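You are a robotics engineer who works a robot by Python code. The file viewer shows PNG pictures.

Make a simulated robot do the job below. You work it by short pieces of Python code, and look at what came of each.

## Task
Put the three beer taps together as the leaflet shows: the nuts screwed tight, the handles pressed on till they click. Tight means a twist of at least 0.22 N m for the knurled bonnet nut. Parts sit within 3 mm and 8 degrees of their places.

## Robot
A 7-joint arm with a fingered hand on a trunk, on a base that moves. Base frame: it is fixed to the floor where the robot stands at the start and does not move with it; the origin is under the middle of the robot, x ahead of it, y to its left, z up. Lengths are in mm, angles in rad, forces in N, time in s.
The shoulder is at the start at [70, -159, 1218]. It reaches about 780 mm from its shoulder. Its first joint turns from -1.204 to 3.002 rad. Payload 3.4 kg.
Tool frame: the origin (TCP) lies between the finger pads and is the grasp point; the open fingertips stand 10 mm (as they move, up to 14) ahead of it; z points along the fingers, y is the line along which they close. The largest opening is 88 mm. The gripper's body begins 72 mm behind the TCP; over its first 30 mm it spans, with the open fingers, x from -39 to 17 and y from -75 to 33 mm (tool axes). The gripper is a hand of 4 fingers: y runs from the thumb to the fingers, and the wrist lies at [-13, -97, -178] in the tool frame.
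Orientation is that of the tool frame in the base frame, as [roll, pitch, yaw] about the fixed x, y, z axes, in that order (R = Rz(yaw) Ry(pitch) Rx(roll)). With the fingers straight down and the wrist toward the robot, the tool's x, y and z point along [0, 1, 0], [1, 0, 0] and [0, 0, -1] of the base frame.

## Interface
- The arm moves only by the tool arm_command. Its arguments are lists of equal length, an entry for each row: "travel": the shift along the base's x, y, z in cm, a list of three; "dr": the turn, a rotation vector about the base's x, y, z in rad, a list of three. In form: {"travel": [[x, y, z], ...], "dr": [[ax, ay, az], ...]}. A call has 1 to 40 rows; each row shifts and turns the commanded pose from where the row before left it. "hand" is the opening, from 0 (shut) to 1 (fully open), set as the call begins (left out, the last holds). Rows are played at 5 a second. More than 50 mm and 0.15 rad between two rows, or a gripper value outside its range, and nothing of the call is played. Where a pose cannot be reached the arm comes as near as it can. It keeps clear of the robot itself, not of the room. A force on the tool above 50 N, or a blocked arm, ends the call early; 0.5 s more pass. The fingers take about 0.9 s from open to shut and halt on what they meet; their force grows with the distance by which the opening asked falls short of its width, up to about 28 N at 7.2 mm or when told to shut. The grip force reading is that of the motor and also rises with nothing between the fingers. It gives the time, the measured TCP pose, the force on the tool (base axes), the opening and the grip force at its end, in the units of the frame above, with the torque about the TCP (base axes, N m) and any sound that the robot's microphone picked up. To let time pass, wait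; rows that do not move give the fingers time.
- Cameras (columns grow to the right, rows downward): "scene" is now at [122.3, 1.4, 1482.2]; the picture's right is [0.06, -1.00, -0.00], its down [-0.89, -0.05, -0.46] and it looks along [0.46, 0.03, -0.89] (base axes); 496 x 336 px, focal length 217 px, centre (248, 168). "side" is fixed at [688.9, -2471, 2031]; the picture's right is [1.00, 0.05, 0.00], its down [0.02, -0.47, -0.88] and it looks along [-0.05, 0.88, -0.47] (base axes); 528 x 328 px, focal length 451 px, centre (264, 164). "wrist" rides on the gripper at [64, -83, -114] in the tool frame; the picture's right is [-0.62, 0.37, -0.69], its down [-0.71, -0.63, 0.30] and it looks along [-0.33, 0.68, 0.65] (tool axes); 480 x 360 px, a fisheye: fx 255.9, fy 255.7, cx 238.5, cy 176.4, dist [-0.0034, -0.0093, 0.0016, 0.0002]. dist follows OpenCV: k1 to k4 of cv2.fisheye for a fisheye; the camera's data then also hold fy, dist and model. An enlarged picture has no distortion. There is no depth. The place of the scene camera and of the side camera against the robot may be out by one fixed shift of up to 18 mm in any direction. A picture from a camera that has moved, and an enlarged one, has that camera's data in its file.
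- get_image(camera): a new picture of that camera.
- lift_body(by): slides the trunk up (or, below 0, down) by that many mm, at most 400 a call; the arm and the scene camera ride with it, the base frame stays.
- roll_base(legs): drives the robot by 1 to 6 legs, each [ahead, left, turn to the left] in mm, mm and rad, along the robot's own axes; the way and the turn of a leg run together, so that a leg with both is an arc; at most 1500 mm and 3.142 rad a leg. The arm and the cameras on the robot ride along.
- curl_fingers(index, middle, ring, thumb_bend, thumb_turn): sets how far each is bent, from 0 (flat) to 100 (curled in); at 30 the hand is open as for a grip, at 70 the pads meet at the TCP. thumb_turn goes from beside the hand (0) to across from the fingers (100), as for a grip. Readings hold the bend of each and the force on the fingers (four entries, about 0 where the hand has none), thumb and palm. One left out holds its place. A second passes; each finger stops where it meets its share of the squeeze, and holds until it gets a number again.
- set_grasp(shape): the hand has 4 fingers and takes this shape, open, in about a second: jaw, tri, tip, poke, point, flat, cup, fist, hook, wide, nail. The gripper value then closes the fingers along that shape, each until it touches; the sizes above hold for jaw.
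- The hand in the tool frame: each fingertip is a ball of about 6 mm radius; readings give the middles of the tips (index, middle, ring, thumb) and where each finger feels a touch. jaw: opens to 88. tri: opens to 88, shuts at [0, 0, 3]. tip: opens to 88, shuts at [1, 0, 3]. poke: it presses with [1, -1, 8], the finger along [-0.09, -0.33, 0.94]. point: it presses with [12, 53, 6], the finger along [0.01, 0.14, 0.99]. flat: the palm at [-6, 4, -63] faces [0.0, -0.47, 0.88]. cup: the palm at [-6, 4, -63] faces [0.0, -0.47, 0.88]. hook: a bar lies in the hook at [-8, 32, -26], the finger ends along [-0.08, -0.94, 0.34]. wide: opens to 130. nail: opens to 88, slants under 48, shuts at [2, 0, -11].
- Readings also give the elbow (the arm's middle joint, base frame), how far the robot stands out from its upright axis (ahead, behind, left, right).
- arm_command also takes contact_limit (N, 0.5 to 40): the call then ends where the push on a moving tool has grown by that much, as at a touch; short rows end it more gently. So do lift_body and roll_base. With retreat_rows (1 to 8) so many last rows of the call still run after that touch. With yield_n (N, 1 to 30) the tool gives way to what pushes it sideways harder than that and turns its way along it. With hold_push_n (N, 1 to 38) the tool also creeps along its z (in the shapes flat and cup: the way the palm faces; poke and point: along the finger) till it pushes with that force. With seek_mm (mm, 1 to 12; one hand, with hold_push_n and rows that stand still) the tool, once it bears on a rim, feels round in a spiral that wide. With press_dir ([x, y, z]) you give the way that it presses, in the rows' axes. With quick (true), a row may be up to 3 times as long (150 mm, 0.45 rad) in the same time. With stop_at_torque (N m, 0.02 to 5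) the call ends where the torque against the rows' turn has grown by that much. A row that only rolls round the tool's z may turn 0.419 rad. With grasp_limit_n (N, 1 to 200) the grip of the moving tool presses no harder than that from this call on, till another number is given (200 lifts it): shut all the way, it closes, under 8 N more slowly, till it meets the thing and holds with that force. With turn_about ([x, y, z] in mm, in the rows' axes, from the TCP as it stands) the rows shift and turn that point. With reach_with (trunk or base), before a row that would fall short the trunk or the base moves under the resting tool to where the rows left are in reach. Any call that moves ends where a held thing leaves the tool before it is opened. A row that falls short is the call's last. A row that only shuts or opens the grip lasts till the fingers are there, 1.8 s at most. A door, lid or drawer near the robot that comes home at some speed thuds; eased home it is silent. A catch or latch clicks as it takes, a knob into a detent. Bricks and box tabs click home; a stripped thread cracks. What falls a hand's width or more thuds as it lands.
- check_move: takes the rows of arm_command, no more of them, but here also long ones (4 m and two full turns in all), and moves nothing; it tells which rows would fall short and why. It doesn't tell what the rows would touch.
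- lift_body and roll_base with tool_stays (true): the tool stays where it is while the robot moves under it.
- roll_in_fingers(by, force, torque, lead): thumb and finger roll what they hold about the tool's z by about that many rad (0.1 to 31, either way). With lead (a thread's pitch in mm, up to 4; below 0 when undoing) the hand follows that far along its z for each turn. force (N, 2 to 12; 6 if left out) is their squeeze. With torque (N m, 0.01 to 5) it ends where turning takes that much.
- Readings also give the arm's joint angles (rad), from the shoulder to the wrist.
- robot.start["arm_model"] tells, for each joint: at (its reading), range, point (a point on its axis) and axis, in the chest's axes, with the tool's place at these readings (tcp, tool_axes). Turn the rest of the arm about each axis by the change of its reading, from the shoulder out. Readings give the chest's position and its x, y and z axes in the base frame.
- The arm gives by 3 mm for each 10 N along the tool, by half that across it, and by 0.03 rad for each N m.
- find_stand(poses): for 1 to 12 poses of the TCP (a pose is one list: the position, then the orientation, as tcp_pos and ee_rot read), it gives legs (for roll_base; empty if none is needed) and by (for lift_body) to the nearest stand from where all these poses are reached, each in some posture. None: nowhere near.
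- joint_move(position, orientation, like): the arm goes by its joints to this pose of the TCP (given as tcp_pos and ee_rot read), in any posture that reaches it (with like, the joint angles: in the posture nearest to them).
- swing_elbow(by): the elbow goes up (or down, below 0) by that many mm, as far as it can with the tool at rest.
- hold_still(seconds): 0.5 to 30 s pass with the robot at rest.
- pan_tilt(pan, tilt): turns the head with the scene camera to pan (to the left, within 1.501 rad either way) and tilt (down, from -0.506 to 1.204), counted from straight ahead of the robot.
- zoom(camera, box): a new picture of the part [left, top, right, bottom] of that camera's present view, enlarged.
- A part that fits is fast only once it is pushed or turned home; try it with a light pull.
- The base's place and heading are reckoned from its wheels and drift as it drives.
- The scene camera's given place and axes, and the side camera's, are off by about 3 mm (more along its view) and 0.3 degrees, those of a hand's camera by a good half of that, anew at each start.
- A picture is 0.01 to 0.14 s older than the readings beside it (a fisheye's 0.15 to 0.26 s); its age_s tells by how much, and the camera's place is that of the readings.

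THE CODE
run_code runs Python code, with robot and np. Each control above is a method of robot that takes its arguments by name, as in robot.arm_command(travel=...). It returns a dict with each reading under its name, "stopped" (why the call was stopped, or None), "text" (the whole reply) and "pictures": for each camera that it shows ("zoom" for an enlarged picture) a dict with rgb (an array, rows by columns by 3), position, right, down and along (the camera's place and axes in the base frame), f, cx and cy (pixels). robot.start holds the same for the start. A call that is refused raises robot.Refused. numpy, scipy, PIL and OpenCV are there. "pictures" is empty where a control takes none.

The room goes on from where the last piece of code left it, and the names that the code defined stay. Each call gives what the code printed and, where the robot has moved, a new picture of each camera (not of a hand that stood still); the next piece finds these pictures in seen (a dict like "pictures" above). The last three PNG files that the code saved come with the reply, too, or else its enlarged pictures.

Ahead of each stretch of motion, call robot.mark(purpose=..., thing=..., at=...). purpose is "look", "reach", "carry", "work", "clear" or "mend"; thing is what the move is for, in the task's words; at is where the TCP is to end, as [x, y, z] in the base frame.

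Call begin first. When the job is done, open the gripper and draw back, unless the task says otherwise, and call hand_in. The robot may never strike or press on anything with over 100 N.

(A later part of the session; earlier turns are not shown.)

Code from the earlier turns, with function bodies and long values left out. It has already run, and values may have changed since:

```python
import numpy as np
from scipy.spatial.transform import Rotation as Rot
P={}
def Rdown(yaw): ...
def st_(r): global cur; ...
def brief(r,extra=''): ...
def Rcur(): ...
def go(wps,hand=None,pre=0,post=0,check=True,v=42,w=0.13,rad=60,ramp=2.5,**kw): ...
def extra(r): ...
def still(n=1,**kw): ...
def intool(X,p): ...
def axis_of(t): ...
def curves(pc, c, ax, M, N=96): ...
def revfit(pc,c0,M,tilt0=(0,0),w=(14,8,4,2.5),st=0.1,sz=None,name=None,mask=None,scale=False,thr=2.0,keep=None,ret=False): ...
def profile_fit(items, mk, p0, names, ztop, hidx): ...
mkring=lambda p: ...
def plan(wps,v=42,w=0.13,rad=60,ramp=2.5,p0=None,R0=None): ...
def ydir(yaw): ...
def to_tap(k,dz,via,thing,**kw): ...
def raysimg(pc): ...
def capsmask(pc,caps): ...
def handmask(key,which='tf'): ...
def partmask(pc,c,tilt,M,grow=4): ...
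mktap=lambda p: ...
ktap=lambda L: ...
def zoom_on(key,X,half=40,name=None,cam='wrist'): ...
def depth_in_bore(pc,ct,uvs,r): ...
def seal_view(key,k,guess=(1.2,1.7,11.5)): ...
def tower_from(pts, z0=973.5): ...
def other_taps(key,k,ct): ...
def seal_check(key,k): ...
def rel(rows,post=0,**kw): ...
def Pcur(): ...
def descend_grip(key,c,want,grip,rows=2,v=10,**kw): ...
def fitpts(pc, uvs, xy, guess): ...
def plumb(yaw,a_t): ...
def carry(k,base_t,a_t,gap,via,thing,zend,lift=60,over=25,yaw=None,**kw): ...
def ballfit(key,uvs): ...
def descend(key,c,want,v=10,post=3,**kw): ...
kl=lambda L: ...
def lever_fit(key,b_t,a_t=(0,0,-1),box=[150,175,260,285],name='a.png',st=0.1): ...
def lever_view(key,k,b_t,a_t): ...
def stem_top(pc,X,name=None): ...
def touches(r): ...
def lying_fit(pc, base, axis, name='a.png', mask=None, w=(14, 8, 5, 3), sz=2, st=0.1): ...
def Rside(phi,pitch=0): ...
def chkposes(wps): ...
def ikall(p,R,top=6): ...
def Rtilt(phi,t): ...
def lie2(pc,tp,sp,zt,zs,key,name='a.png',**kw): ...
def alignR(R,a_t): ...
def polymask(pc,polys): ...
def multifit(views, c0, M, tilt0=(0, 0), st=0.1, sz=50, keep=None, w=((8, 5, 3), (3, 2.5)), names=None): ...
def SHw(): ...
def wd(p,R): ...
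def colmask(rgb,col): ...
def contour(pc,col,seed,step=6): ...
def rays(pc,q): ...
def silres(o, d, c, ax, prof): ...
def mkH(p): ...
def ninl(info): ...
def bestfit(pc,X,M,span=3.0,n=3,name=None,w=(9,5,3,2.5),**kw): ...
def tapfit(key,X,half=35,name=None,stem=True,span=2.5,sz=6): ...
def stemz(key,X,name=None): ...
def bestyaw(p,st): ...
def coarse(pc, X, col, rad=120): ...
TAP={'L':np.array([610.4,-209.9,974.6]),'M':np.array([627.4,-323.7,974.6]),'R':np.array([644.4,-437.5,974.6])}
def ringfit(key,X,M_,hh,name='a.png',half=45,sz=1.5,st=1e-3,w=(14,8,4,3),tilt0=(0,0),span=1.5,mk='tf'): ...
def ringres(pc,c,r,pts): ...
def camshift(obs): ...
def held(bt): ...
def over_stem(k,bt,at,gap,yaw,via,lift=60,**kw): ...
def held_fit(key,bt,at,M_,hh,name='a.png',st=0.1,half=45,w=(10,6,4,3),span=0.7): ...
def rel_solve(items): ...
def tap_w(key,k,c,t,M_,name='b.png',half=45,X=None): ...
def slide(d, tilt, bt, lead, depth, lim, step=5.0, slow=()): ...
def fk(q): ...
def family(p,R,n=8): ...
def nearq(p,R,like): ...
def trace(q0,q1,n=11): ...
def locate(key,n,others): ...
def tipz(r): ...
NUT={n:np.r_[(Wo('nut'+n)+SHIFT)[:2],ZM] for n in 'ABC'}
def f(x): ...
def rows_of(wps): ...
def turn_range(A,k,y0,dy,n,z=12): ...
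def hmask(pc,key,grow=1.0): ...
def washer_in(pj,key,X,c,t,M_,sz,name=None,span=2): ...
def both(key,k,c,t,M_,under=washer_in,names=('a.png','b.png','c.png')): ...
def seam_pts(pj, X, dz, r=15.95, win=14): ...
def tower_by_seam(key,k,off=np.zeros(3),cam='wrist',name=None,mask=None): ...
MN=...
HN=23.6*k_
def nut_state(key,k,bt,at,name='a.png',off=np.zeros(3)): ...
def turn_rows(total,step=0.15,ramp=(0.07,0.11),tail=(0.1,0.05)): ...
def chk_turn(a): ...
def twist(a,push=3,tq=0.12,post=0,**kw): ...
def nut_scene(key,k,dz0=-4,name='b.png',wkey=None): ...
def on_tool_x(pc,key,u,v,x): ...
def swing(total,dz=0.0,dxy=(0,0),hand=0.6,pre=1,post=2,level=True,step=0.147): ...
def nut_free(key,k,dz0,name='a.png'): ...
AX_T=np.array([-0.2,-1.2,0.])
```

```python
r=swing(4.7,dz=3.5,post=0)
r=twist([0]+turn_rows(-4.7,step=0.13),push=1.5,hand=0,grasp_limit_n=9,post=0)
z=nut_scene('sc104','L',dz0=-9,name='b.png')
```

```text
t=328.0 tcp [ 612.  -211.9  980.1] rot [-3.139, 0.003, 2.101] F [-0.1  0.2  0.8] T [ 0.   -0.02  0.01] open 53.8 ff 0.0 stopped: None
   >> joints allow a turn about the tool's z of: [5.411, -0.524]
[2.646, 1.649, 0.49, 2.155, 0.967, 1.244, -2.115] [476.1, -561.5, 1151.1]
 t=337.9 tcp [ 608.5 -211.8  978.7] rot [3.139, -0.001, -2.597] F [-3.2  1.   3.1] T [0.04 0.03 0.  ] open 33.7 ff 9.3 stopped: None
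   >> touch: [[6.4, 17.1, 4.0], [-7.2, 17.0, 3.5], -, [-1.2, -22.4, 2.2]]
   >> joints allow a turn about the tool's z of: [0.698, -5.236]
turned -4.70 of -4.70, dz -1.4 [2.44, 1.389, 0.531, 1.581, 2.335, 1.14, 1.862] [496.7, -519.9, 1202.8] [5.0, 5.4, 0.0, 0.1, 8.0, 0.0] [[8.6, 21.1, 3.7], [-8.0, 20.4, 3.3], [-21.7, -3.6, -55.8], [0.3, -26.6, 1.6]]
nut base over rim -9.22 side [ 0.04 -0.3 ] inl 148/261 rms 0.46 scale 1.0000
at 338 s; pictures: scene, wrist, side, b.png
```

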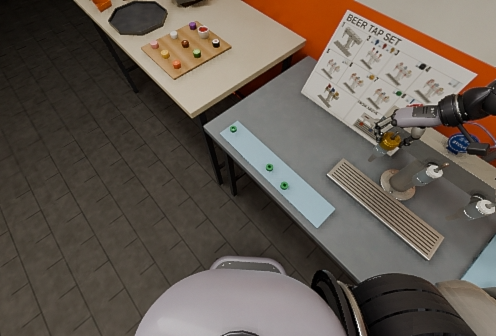

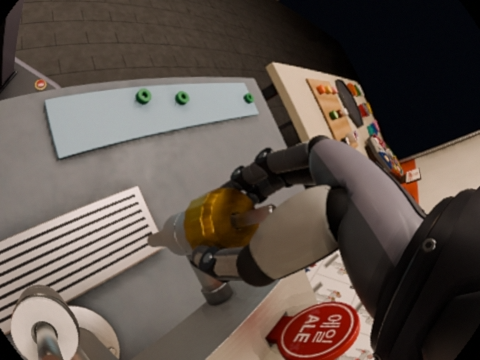

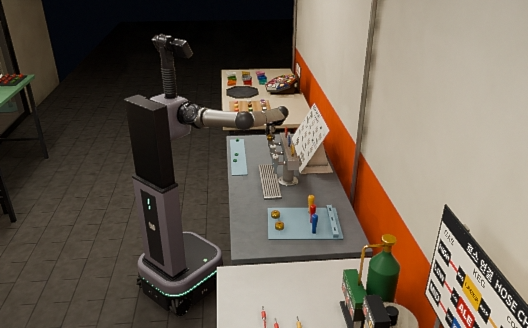

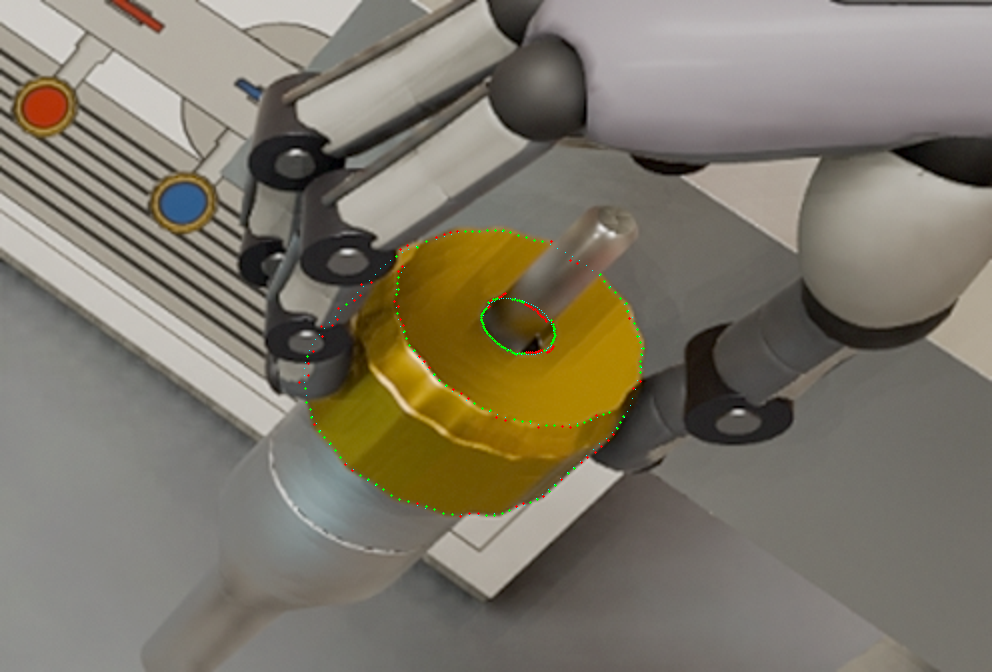

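```python
r=swing(4.7,dz=1.5,post=0)
r=twist([0]+turn_rows(-4.7,step=0.13),push=1.5,hand=0,grasp_limit_n=9,post=0)
z=nut_scene('sc105','L',dz0=-10.3,name='b.png')
```

```text
t=346.2 tcp [ 611.1 -211.6  977.5] rot [-3.141, 0.007, 2.104] F [-0.3 -0.4 -0.3] T [-0.01  0.01 -0.02] open 52.2 ff 0.1 stopped: None
   >> joints allow a turn about the tool's z of: [5.411, -0.524]
[2.691, 1.656, 0.44, 2.157, 0.956, 1.244, -2.119] [477.8, -555.6, 1147.3]
 t=352.2 tcp [ 609.1 -213.6  976.7] rot [-3.141, 0.01, -0.124] F [-3.1 -1.7  0.7] T [-0.02 -0.03  0.1 ] open 34.3 ff 9.1 stopped: stopped in row 21: the torque grew by the amount asked; the commanded pose is now the measured one
   >> touch: [[6.4, 18.3, 2.9], [-6.3, 18.4, 2.8], -, [1.0, -22.4, 1.8]]
   >> joints allow a turn about the tool's z of: [3.316, -2.793]
   >> stopped in row 21: the torque grew by the amount asked; the commanded pose is now the measured one
turned -2.23 of -4.70, dz -0.8 [2.122, 0.819, 0.654, 1.443, 1.944, 1.805, -0.155] [503.9, -373.9, 1259.1] [5.7, 4.4, 0.0, 0.1, 8.3, 0.1] [[7.2, 21.5, 3.1], [-7.0, 20.8, 2.6], [-21.0, -3.7, -55.1], [1.5, -26.2, 1.8]]
nut base over rim -9.86 side [-0.14  1.04] inl 86/261 rms 0.44 scale 1.0000
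at 352 s; pictures: scene, wrist, side, b.png
```

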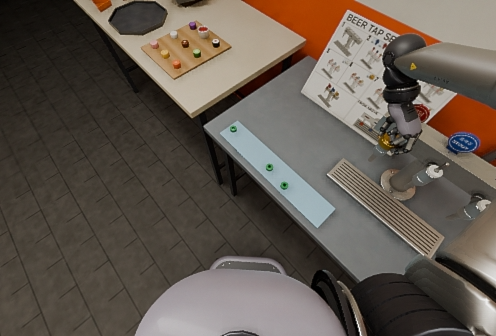

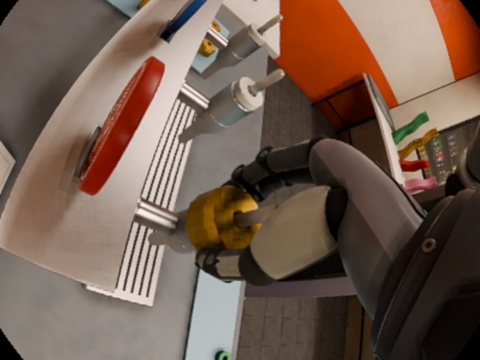

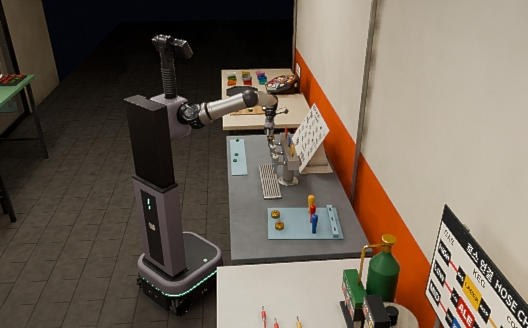

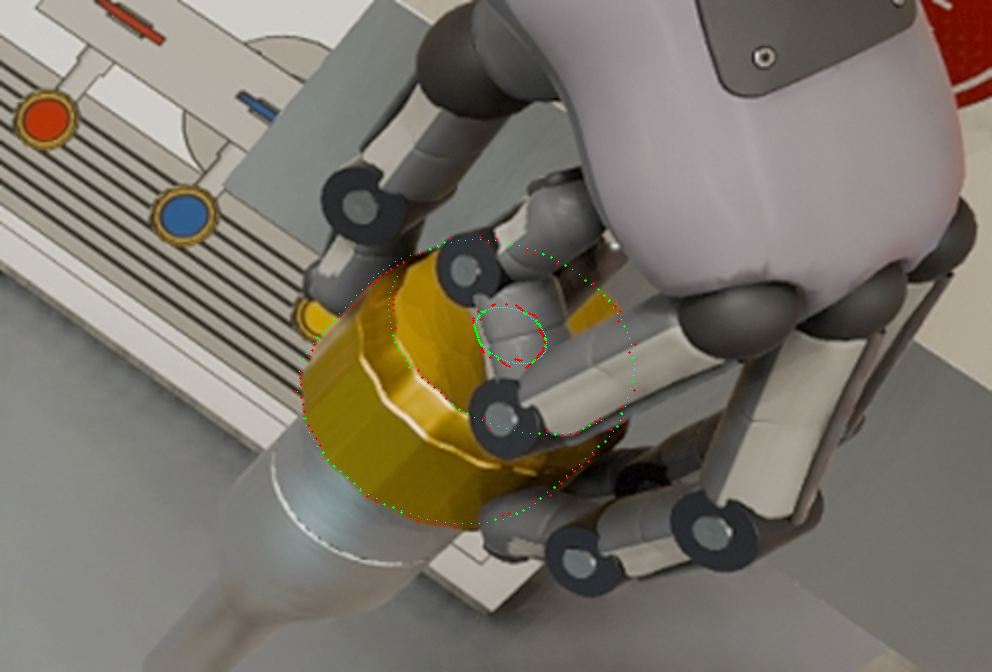

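```python
r=robot.get_image(camera='side'); print([k for k in r.keys()]); 
r=twist([0,0]+[-0.03]*5,push=0,tq=0.2,hand=0,grasp_limit_n=16,post=1)
```

```text
['stopped', 'text', 'taken', 'pictures']
 t=354.7 tcp [ 609.1 -214.2  977. ] rot [-3.137, 0.011, -0.259] F [-2.2 -1.7  0. ] T [0.   0.01 0.28] open 31.8 ff 16.1 stopped: None
   >> touch: [[6.7, 17.8, 2.4], [-6.6, 17.8, 3.1], -, [-0.4, -22.3, 1.9]]
   >> joints allow a turn about the tool's z of: [3.142, -2.967]
turned -0.13 of -0.15, dz 0.3 [2.103, 0.813, 0.66, 1.384, 2.012, 1.819, -0.077] [509.3, -369.8, 1255.7] [9.4, 6.9, 0.0, 0.0, 16.2, 0.0] [[8.1, 21.0, 3.8], [-7.9, 20.5, 2.8], [-21.0, -3.7, -55.1], [-2.3, -25.7, 2.0]]
at 355 s; pictures: scene, wrist, side
```

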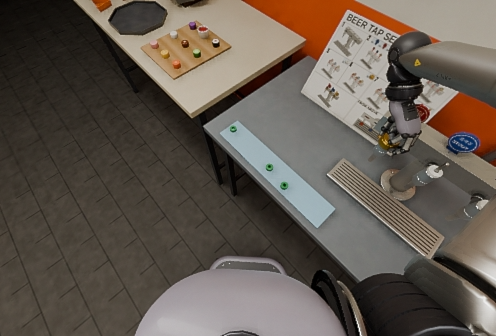

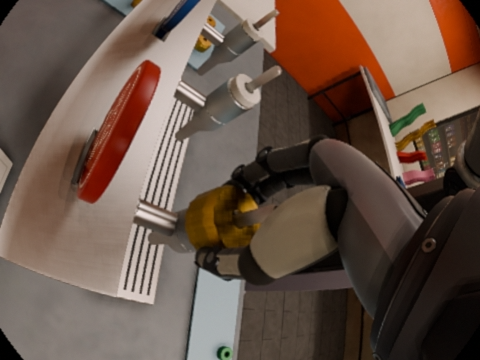

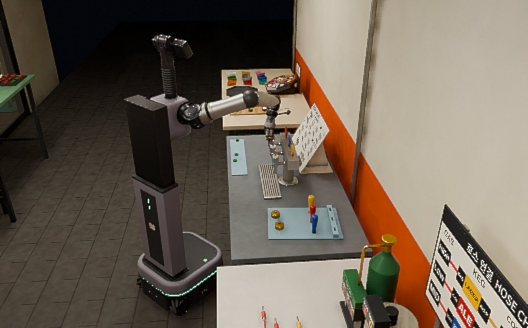

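```python
r=twist([-0.025,-0.02],push=0,tq=0.1,post=2)
```

```text
t=355.7 tcp [ 608.7 -214.1  977.1] rot [-3.139, 0.009, -0.301] F [-2.9 -0.7 -0.5] T [ 0.   -0.03  0.33] open 31.5 ff 15.7 stopped: None
   >> mean force: [-3.1, 0.11, 0.01]
   >> touch: [[6.3, 18.5, 2.8], [-5.9, 18.3, 4.5], -, [0.1, -23.2, 1.8]]
   >> joints allow a turn about the tool's z of: [2.967, -2.967]
turned -0.04 of -0.04, dz 0.1 [2.096, 0.812, 0.66, 1.367, 2.033, 1.824, -0.047] [510.1, -368.4, 1251.8] [9.6, 7.5, 0.0, 0.1, 17.4, 0.0] [[7.6, 22.0, 3.0], [-7.1, 21.5, 4.0], [-21.0, -3.7, -55.1], [-1.0, -25.9, 2.2]]
at 356 s; pictures: scene, wrist, side
```

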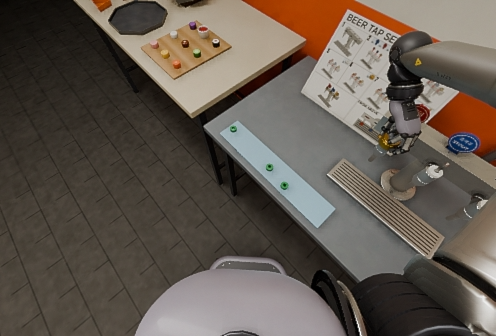

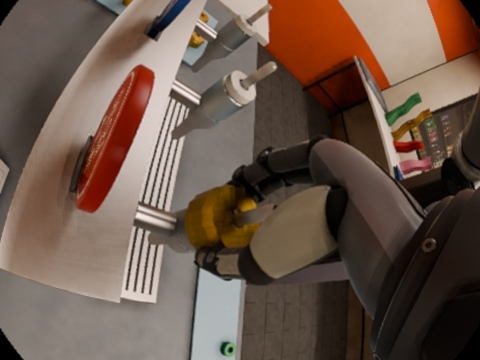

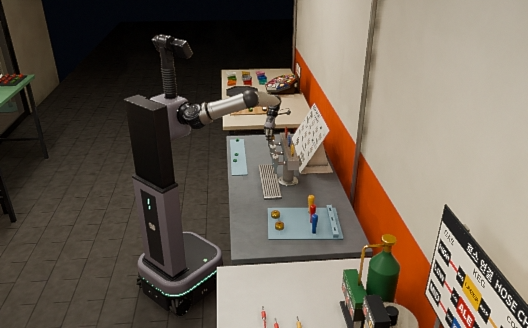

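```python
print(cur.get('heard'))
X=NUT['B']; p=Pcur(); yw=0.8
A=[(p+[0,0,72],Rcur()),((625,-470,1055),0.3),(X+[-8,25,160],yw),(X+[0,0,46],yw)]
print(chkposes(A+[(X+[0,0,14],yw),(X+[-5,0,130],yw),((650,-500,1065),1.4),(TAP['M']+[0,0,95],2.1),(TAP['M']+[0,0,12],2.1)]+[(TAP['M']+[0,0,8],2.1-0.5*i) for i in range(1,11)]))
robot.mark(purpose='clear',thing='bonnet nut',at=(p+[0,0,70]).round().tolist())
r=still(1,hand=0.65)
robot.mark(purpose='reach',thing='bonnet nut',at=(X+[0,0,14]).round().tolist())
r=go(A,post=3,rad=40); print(r['joint angles'],r['elbow'])
pc,c,t=ringfit('wr106',X,MN,24,sz=3,span=2.2,half=55)
z=nut_scene('sc106','L',dz0=-10,name='b.png')
```

```text
None
would fall short: row 3 (row 3: joint 1 at its end (1 is at the shoulder); short by 18.0 mm and 0.035 rad; another posture of the arm reaches the last pose; with reach_with the robot looks for a place from which the rows are in reach)
 t=356.9 tcp [ 609.8 -213.8  975.1] rot [-3.14, 0.007, -0.314] F [ 0.3 -0.8  0.3] T [0.   0.02 0.03] open 56.1 ff 0.0 stopped: None
   >> mean force: [-1.22, -0.23, 0.04]
   >> joints allow a turn about the tool's z of: [2.967, -2.967]
Traceback (most recent call last):
  File "code186", line 8, in <module>
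    r=go(A,post=3,rad=40); print(r['joint angles'],r['elbow'])
  File "code22", line 36, in go
    if 'every row' not in t: raise RuntimeError(t)
                             ^^^^^^^^^^^^^^^^^^^^^
RuntimeError: would fall short: row 17 (row 17: joint 1 at its end (1 is at the shoulder); short by 34.0 mm and 0.017 rad; another posture of the arm reaches the last pose; with reach_with the robot looks for a place from which the rows are in reach)
at 357 s; pictures: scene, wrist, side
```

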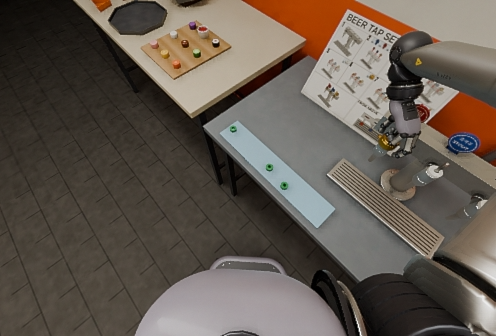

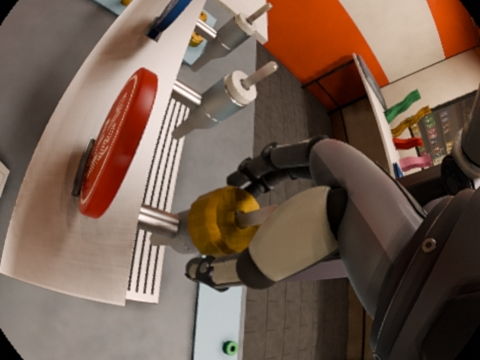

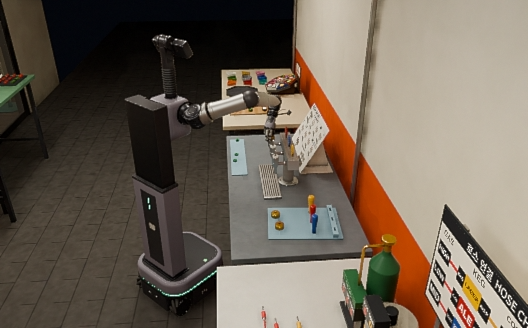

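```python
def chkplan(A,after=(),**kw):
    tr,dr=plan(A,**kw); t=robot.check_move(travel=tr,dr=dr)['text'].split('\n')[0]
    return 'ok %d rows'%len(tr) if 'every row' in t else t[:110]
X=NUT['B']; p=Pcur()
for y1,y2,yw,v in ((0.8,1.2,1.2,(625,-400,1055)),(1.2,1.3,1.0,(625,-400,1055)),(0.3,0.8,0.8,(600,-470,1055)),(0.0,0.3,0.3,(625,-470,1055)),(1.4,1.4,1.2,(640,-470,1055))):
    A=[(p+[0,0,72],Rcur()),(v,y1),(X+[-8,25,160],y2),(X+[0,0,46],yw)]
    print(y1,yw,chkplan(A,rad=40),'|',chkposes(A+[(X+[0,0,14],yw),(X+[-5,0,130],yw),((650,-500,1065),1.4),(TAP['M']+[0,0,95],2.1),(TAP['M']+[0,0,12],2.1)]+[(TAP['M']+[0,0,8],2.1-0.5*i) for i in range(1,11)])[:110])
```

```text
0.8 1.2 ok 24 rows | every row is in reach
1.2 1.0 ok 27 rows | would fall short: row 19 (row 19: joint 1, 5 at its end (1 is at the shoulder); short by 2.0 mm and 0.489 rad;
0.3 0.8 ok 21 rows | every row is in reach
0.0 0.3 ok 21 rows | would fall short: row 7, 8, 9 (row 7: joint 1, 5 at its end (1 is at the shoulder); short by 85.0 mm and 0.314
1.4 1.2 would fall short: row 15, 16, 17, 18 (row 15: joint 1, 5 at its end (1 is at the shoulder); short by 4.0 mm an | would fall short: row 2, 3, 19 (row 2: joint 1, 5 at its end (1 is at the shoulder); short by 15.0 mm and 0.10
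at 357 s; pictures: scene, wrist, side
```

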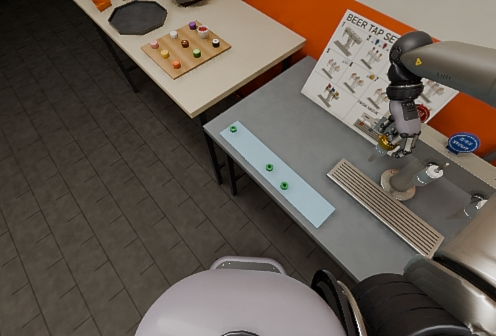

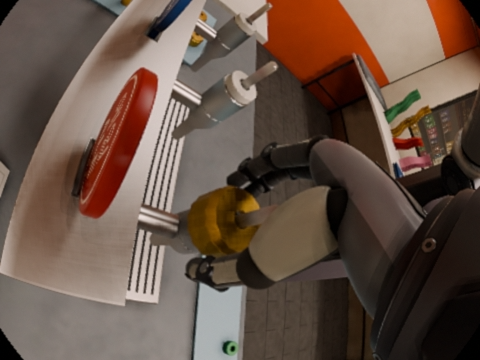

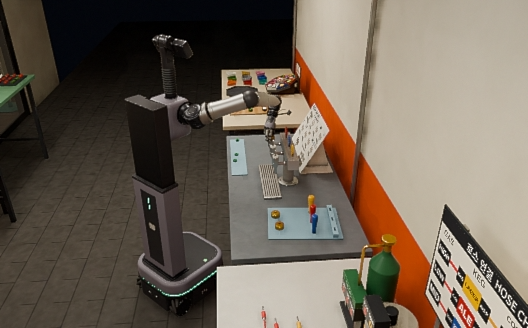

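```python
yw=1.2
A=[(p+[0,0,72],Rcur()),((625,-400,1055),0.8),(X+[-8,25,160],yw),(X+[0,0,46],yw)]
r=go(A,post=3,rad=40); print(r['joint angles'],r['elbow'])
pc,c,t=ringfit('wr106',X,MN,24,sz=3,span=2.2,half=55)
z=nut_scene('sc106','L',dz0=-10,name='b.png')
```

```text
rows 27 t=362.9 tcp [ 678.8 -758.9  815. ] rot [3.141, -0.001, 1.2] F [-0.3 -1.  -0.9] T [ 0.01 -0.01 -0.01] open 56.2 ff 0.0 stopped: None
   >> mean force: [0.12, -0.09, 0.02]
   >> joints allow a turn about the tool's z of: [1.571, -0.873]
[2.525, 1.328, -1.388, 1.199, 1.819, -0.494, -1.744] [483.2, -552.2, 1199.9]
wr106 [ 680.34 -757.05  768.74] tilt [0.0, -0.0] inl 147/282 rms 0.45 scale 1.0000 tool [ 1.72  1.36 45.43]
nut base over rim -9.77 side [ 0.01 -0.06] inl 157/261 rms 0.39 scale 1.0000
at 363 s; pictures: scene, wrist, side, a.png, b.png
```

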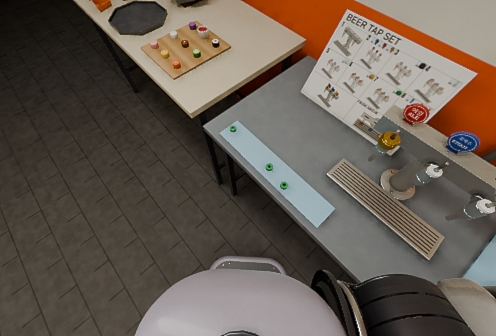

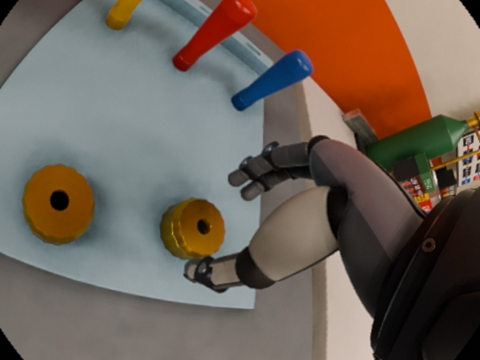

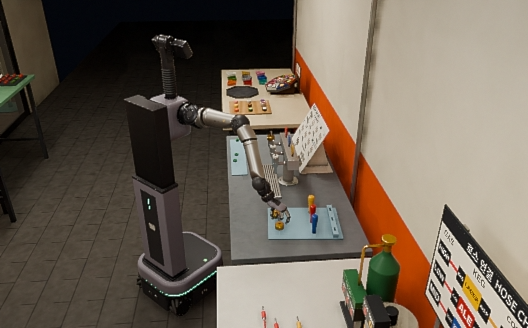

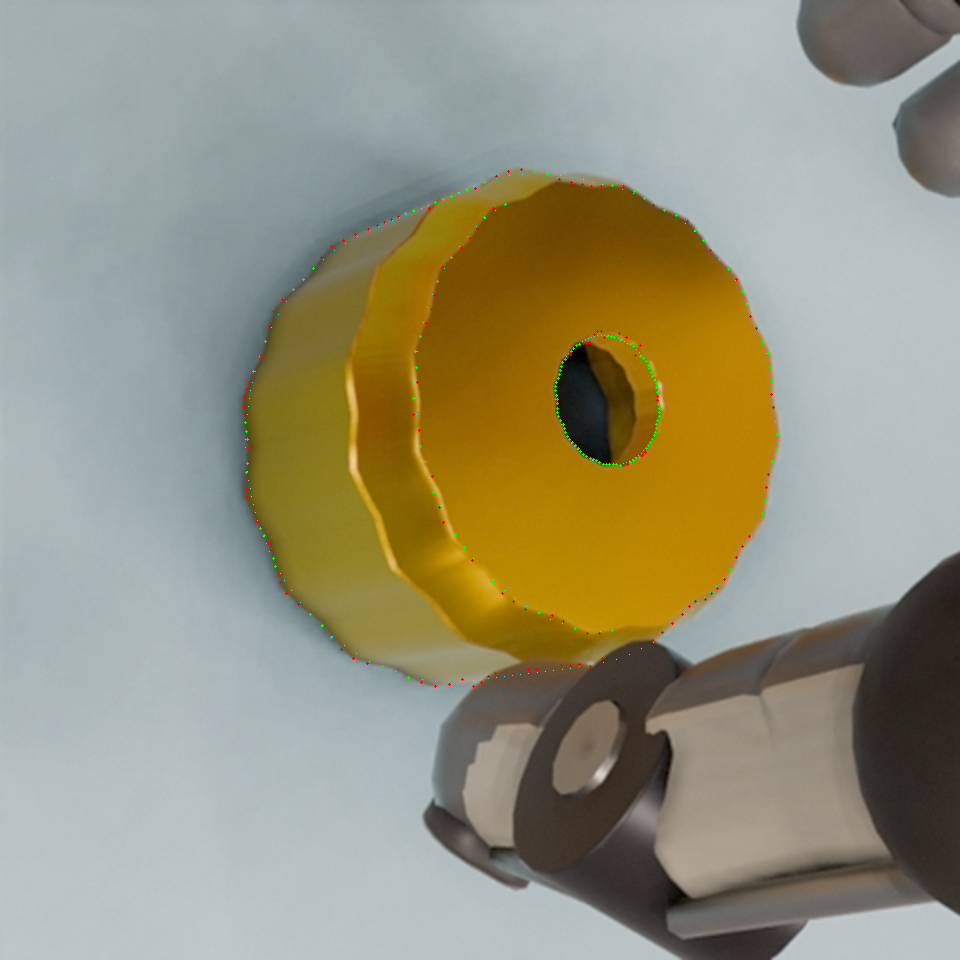

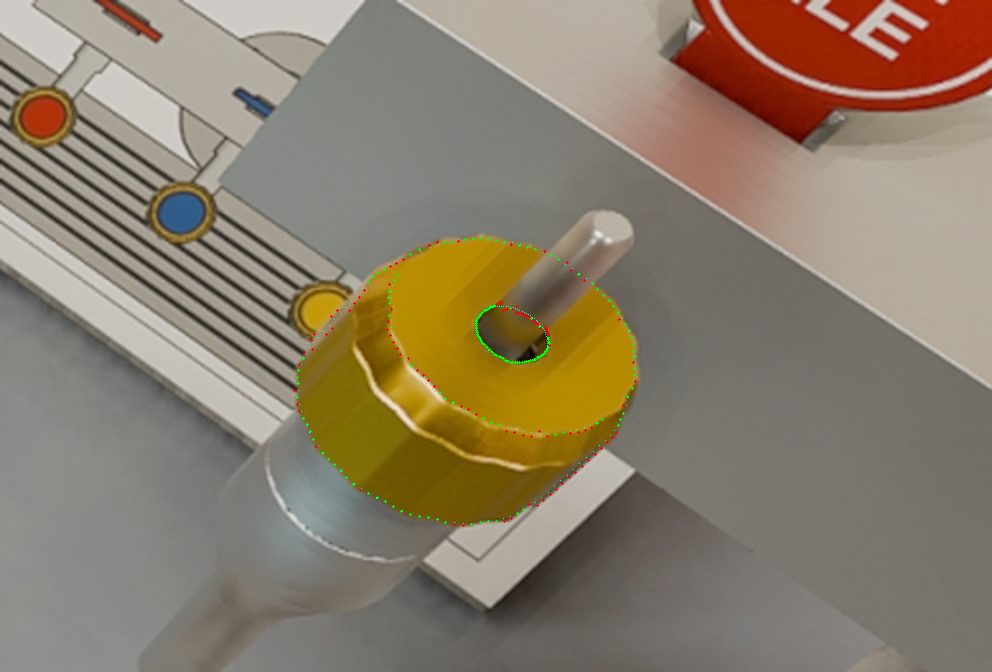

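```python
r=descend('wr106',c,(1.7,0.3,13.2),post=0,v=14)
r=still(1,hand=0,grasp_limit_n=10); print(r['finger forces'],tipz(r))
pc,c,t,bt,at=held_fit('wr107',np.array([1.7,0,13.2]),np.array([0,0,-1.]),MN,24,st=0.1,span=1.5,half=60); print(bt,at)
p=Pcur()
for k in 'MR':
  for y0 in (2.1,2.5,1.7):
    A=[(p+[0,0,95],Rcur()),((660,-600,1000),1.4),(TAP[k]+[5,-40,95],y0),(TAP[k]+[0,0,64],y0)]
    print(k,y0,chkplan(A,rad=70),turn_range(A,k,y0,-0.3,24,z=6))
```

```text
[  1.    -0.36 -32.23] t=364.9 tcp [ 679.5 -758.9  782.4] rot [3.141, -0.001, 1.2] F [ 0.5 -0.5  0.1] T [ 0.   -0.01  0.02] open 56.2 ff 0.0 stopped: None
 t=366.7 tcp [ 679.4 -759.   782. ] rot [3.141, -0.001, 1.2] F [ 0.5 -1.4  1.1] T [ 0.   -0.04  0.03] open 35.6 ff 10.0 stopped: None
   >> mean force: [0.06, -0.08, 0.16]
   >> touch: [[7.3, 19.3, 2.0], [-6.0, 20.7, 3.1], -, [0.5, -21.5, 2.1]]
   >> joints allow a turn about the tool's z of: [1.571, -0.698]
[4.8, 4.7, 0.0, 0.1, 9.1, 0.0] [[6.4, 23.5, 4.0], [-6.7, 22.1, 3.5], [-21.0, -6.3, -52.0], [0.3, -25.1, 2.0]]
wr107 [ 680.26 -756.24  768.26] tilt [0.012, 0.001] inl 142/298 rms 0.36 scale 1.0000 tool [ 1.85  0.36 13.56]
[ 1.85  0.36 13.56] [-0.01  0.   -1.  ]
M 2.1 ok 17 rows (-3.6, '(row 24: joint 1, 7 at its end (1 is at the shoulder); short')
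M 2.5 ok 19 rows (-3.8, '(row 26: joint 1, 7 at its end (1 is at the shoulder); short')
M 1.7 ok 17 rows (-3.7, '(row 23: joint 1, 7 at its end (1 is at the shoulder); short')
R 2.1 ok 16 rows (-2.1, '(row 19: joint 6, 7 at its end (1 is at the shoulder); short')
R 2.5 ok 19 rows (-2.0, '(row 20: joint 6, 7 at its end (1 is at the shoulder); short')
R 1.7 ok 15 rows (-2.2, '(row 18: joint 6, 7 at its end (1 is at the shoulder); short')
at 367 s; pictures: scene, wrist, side, a.png
```

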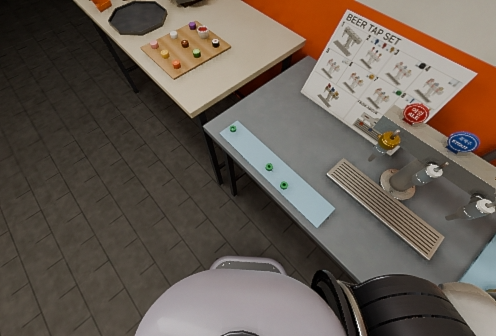

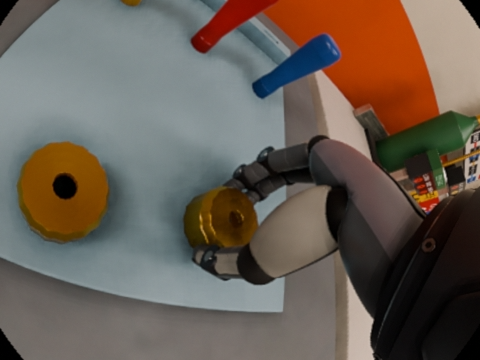

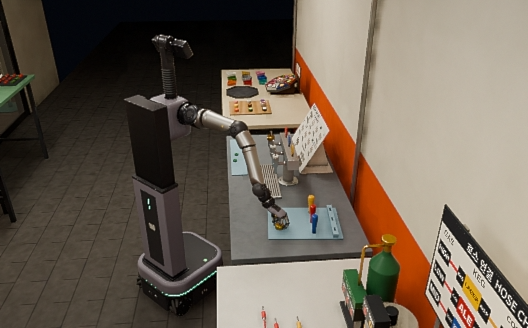

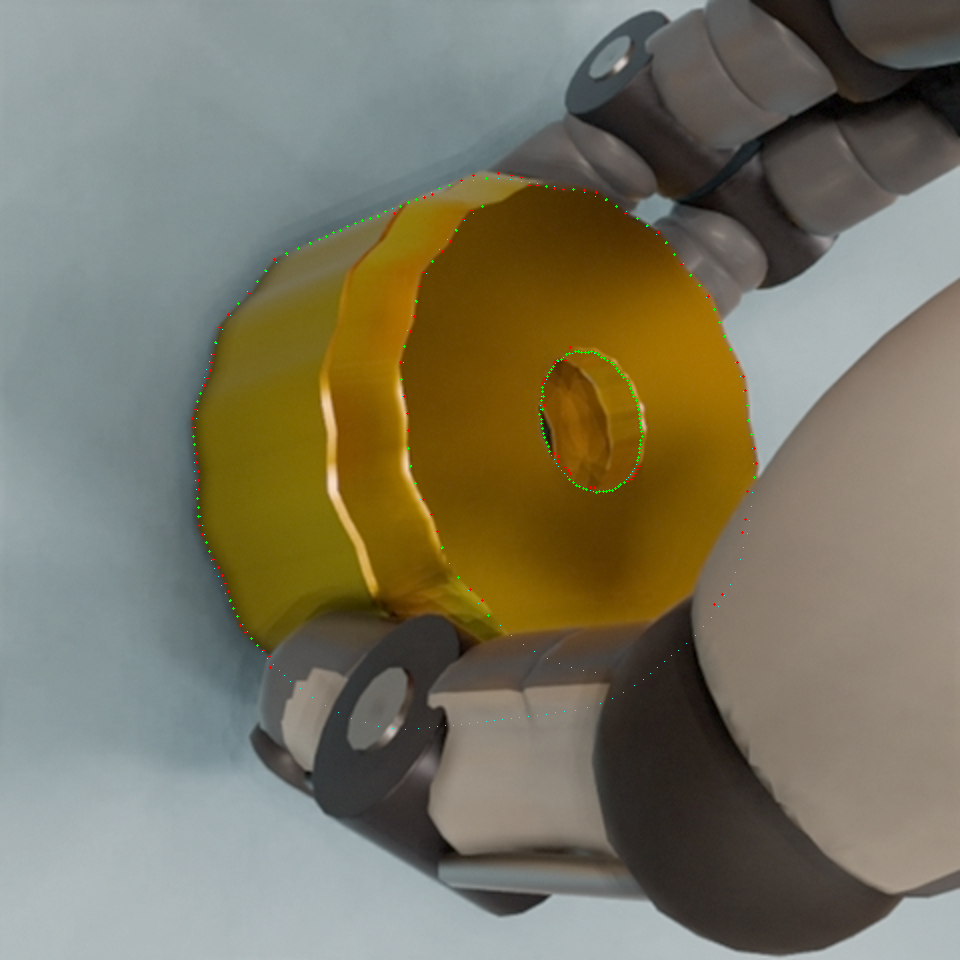

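```python
robot.mark(purpose='carry',thing='bonnet nut',at=(TAP['R']+[0,0,10]).round().tolist())
r=over_stem('R',bt,np.array([-0.015,0,-1.]),9,2.3,[((660,-600,1010),1.6),(TAP['R']+[2,-40,92],2.25)],lift=95,rad=70)
print(r['joint angles'],r['elbow'],r['finger forces'])
pc,c,t,bt2,at2=held_fit('wr108',bt,at,MN,24,half=60,span=1.5); print(bt2,at2)
ct=tower_by_seam('wr108','R'); print(ct-c)
pw=zoom_on('wr108s',TAP['R']+[0,0,12],45); cw,_,info=washer_in(pw,'wr108',TAP['R'],c,t,MN,3,'b.png'); print('washer',cw,info,cw-c)
ps=zoom_on('sc108',TAP['R']+[0,0,30],26,cam='scene',name='c.png')
```

```text
rows 19 t=370.7 tcp [ 647.3 -437.6 1037. ] rot [-3.136, 0.018, 2.299] F [ 0.  0. -2.] T [-0.01  0.02  0.01] open 34.3 ff 9.8 stopped: None
   >> mean force: [-0.12, 0.0, -1.08]
   >> touch: [[7.5, 19.2, 3.6], [-5.7, 20.4, 3.0], -, [0.7, -21.2, 3.1]]
   >> joints allow a turn about the tool's z of: [4.363, -2.793]
[2.585, 0.251, -1.316, 2.009, 1.443, -0.995, -2.054] [402.8, -346.1, 1393.2] [5.2, 4.1, 0.0, 0.1, 9.0, 0.0]
wr108 [ 645.92 -435.85 1023.29] tilt [-0.025, 0.003] inl 141/297 rms 0.37 scale 1.0000 tool [ 1.92  0.74 14.41]
[ 1.92  0.74 14.41] [-0.    0.01 -1.  ]
seam [ 645.51 -438.05  974.29] [ -2.7  -0.1 150. ] ['L 51/59', 'M 52/55', 'R 56/59']
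[ -0.4   -2.2  -49.01]
washer [ 644.53 -437.35  976.01] inl 82/194 rms 0.21 scale 1.0000 [ -1.39  -1.51 -47.29]
at 371 s; pictures: scene, wrist, side, a.png, b.png, c.png
```

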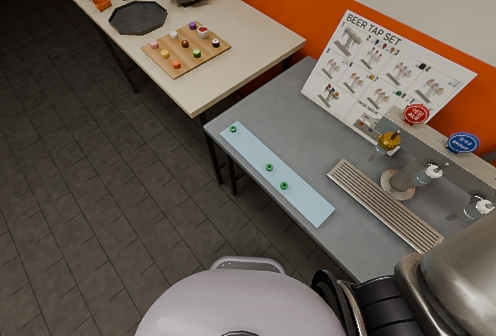

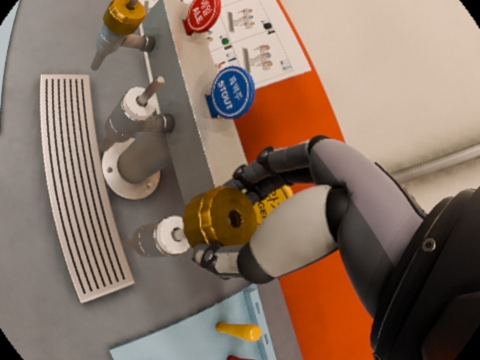

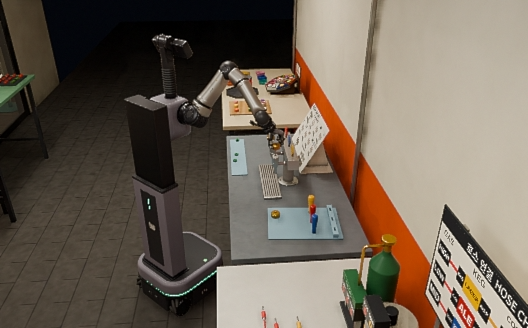

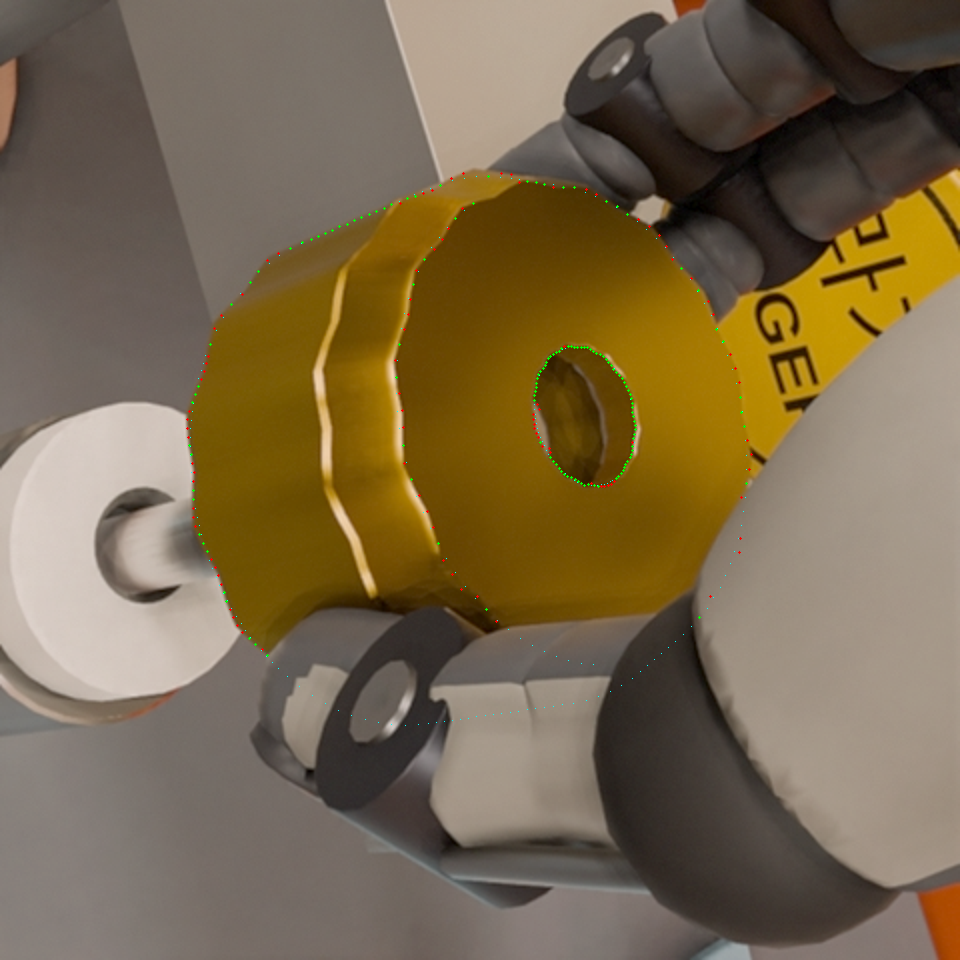

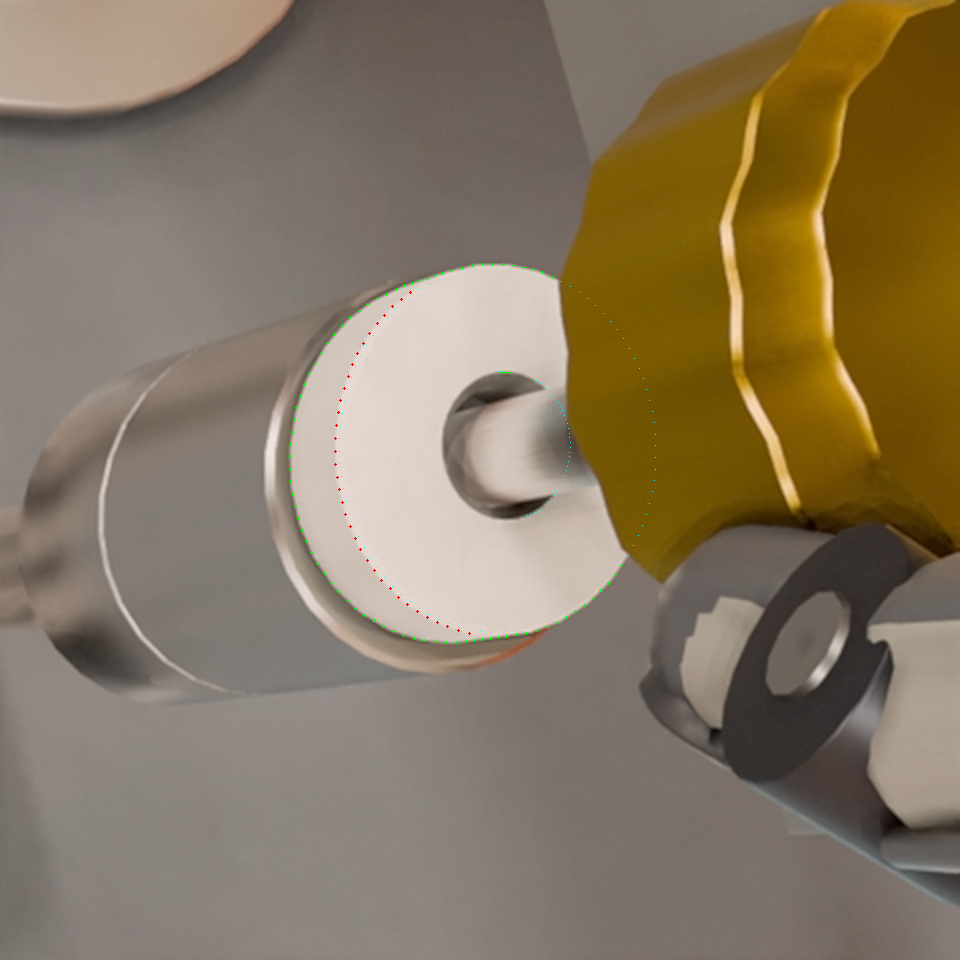

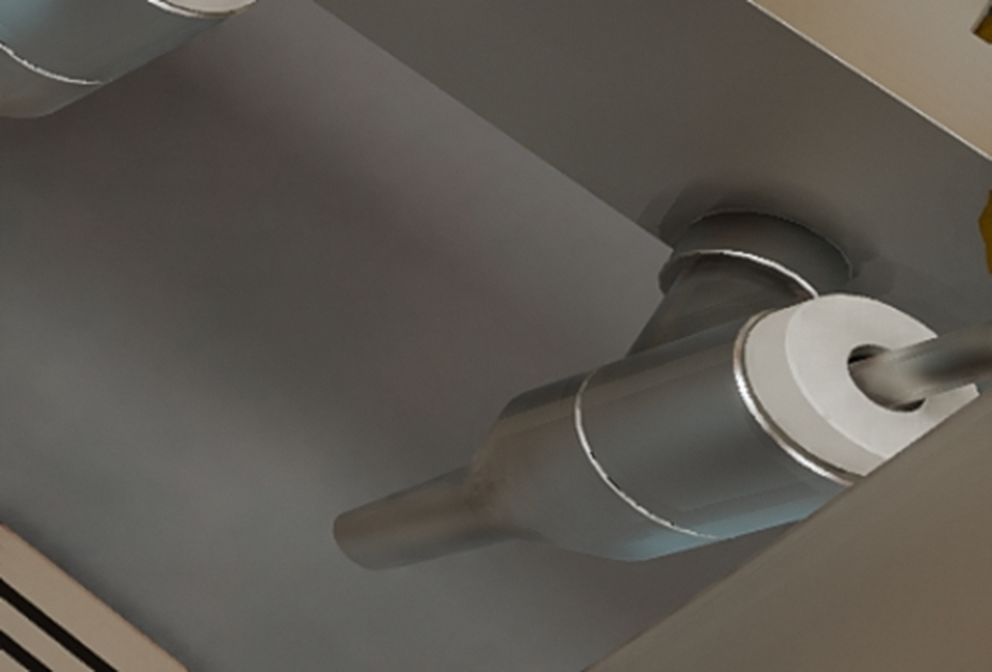

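```python
def lower_nut(d,tilt,bt):
    rv=np.array([-tilt[0],-tilt[1],0.]); dd=np.array([d[0],d[1],-10])-np.cross(rv,Rcur().apply(bt))*[1,1,0]
    n=int(np.ceil((-d[2]-10-2)/5)); steps=[(-d[2]-10-2)/n]*n+[2.2]*5
    tr=[(dd*[.7,.7,.5]/10).tolist(),(dd*[.3,.3,.5]/10).tolist()]+[[0,0,-s/10] for s in steps]; dr=[(rv/2).tolist()]*2+[[0,0,0]]*len(steps)
    z0=cur['tcp_pos'][2]; r=st_(robot.arm_command(travel=tr,dr=dr,contact_limit=4)); brief(r); extra(r); print('went down',round(z0-r['tcp_pos'][2],1),'rim at',round(-d[2],1)); return r
r=lower_nut(np.array([-0.3,-2.1,-49.2]),(-0.024,0.0),bt2)
pc,c,t,bt2,at2,ct=nut_state('wr109','R',bt2,at2)
```

```text
t=374.3 tcp [ 645.8 -440.6  984.8] rot [3.131, 0.002, 2.296] F [-0.5 -0.3  0.1] T [-0.01 -0.02  0.02] open 34.4 ff 9.4 stopped: stopped in row 15: the force on the tool changed by as much as was asked; the commanded pose now lies on the row's line, as far along as the tool got
   >> touch: [[7.4, 18.8, 2.5], [-6.3, 19.8, 2.7], -, [1.2, -20.8, 1.6]]
   >> joints allow a turn about the tool's z of: [4.363, -2.793]
   >> stopped in row 15: the force on the tool changed by as much as was asked; the commanded pose now lies on the row's line, as far along as the tool got
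went down 52.2 rim at 49.2
wr109 [ 643.74 -437.82  972.73] tilt [-0.003, 0.007] inl 125/299 rms 0.41 scale 1.0000 tool [ 2.21  0.38 13.95]
seam [ 644.8  -437.55  975.52] [ -0.4  -0.  149.8] ['M 60/63', 'R 65/65']
nut-tap [-1.06 -0.27 -2.79] bt [ 2.21  0.38 13.95]
at 374 s; pictures: scene, wrist, side, a.png
```

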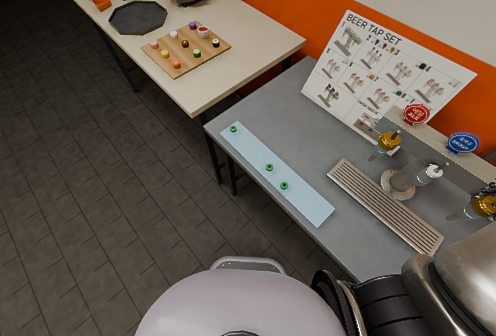

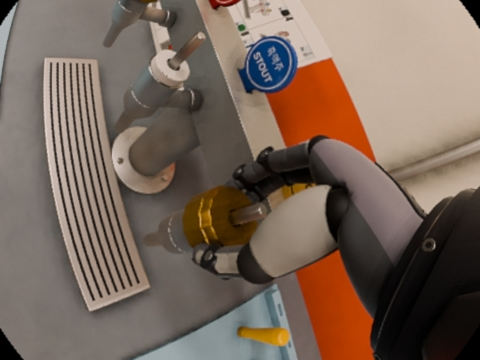

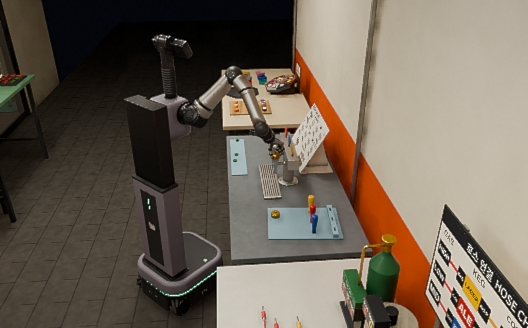

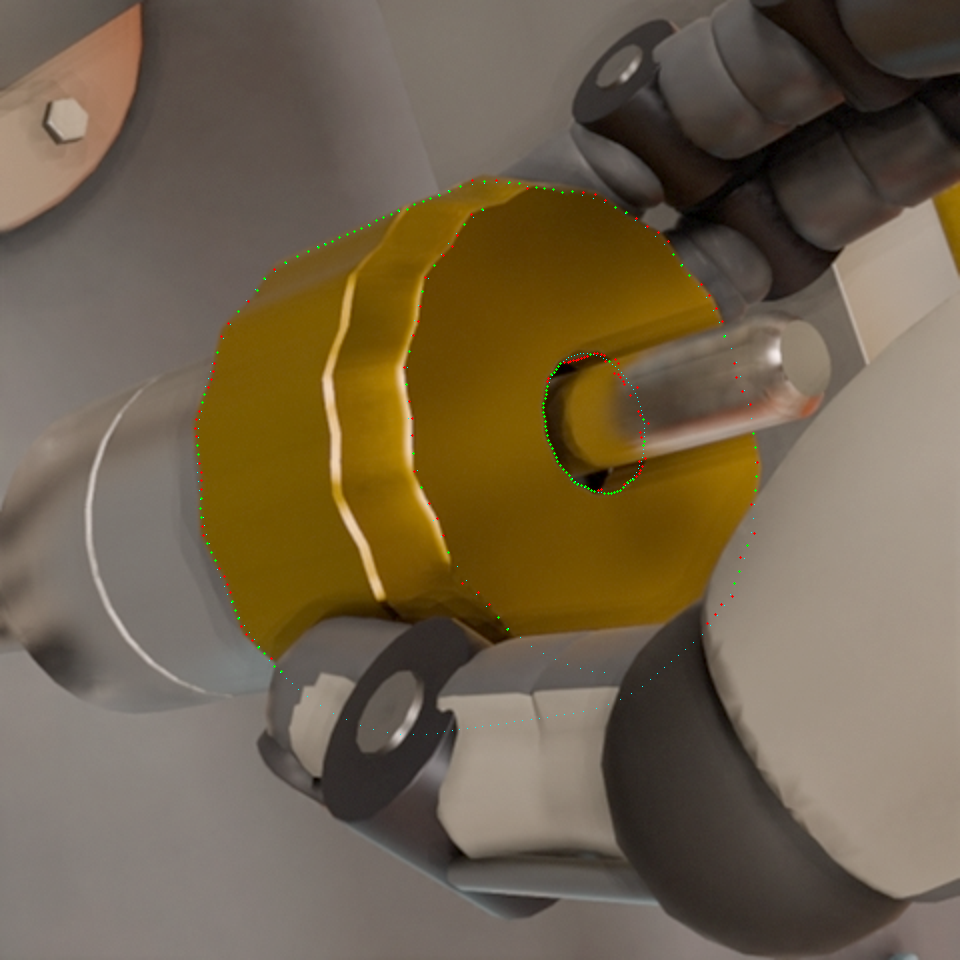

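```python
AX_T=np.array([0.0,-0.7,0.])
robot.mark(purpose='work',thing='bonnet nut',at=(Pcur()-[0,0,6]).round().tolist())
r=twist(turn_rows(-4.1),push=2.5)
if not r['stopped']:
    r=swing(4.1,dz=1.5,post=2)
    c,t,ct=nut_free('wr110','R',-5)
```

```text
t=380.8 tcp [ 643.6 -441.   982.9] rot [3.132, -0.003, -1.802] F [0.5 0.9 1.4] T [0.01 0.02 0.02] open 34.4 ff 9.8 stopped: None
   >> touch: [[6.8, 19.1, 2.9], [-5.4, 19.3, 3.1], -, [1.5, -21.4, 1.8]]
   >> joints allow a turn about the tool's z of: [0.175, -3.142]
turned -4.10 of -4.10, dz -1.9 [2.73, 0.97, -0.576, 1.22, 2.882, 1.63, 0.358] [482.2, -484.1, 1291.4] [5.2, 4.3, 0.0, 0.1, 10.0, 0.1] [[6.4, 23.5, 4.0], [-7.6, 22.8, 3.2], [-20.5, -3.7, -56.4], [0.3, -25.1, 2.0]]
 t=388.5 tcp [ 645.3 -440.9  985.4] rot [3.14, 0.004, 2.297] F [ 0.2  0.3 -0.1] T [-0.01  0.02  0.  ] open 52.3 ff 0.1 stopped: None
   >> mean force: [-0.28, -0.06, 0.18]
   >> joints allow a turn about the tool's z of: [4.363, -5.061]
[2.714, 0.438, -1.21, 2.014, -1.695, 0.784, 0.944] [421.8, -403.7, 1387.8]
seam [ 644.66 -439.16  974.21] [ -0.2  -0.  163. ] ['M 62/63', 'R 50/51']
nut-tap [-1.15  0.12 -3.72] tilt [0.004, 0.006] inl 131/296 rms 0.38 scale 1.0000 on axis: base -4.87 side [-0.01  0.14] tool [ 2.67  0.72 15.78]
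at 389 s; pictures: scene, wrist, side, a.png
```

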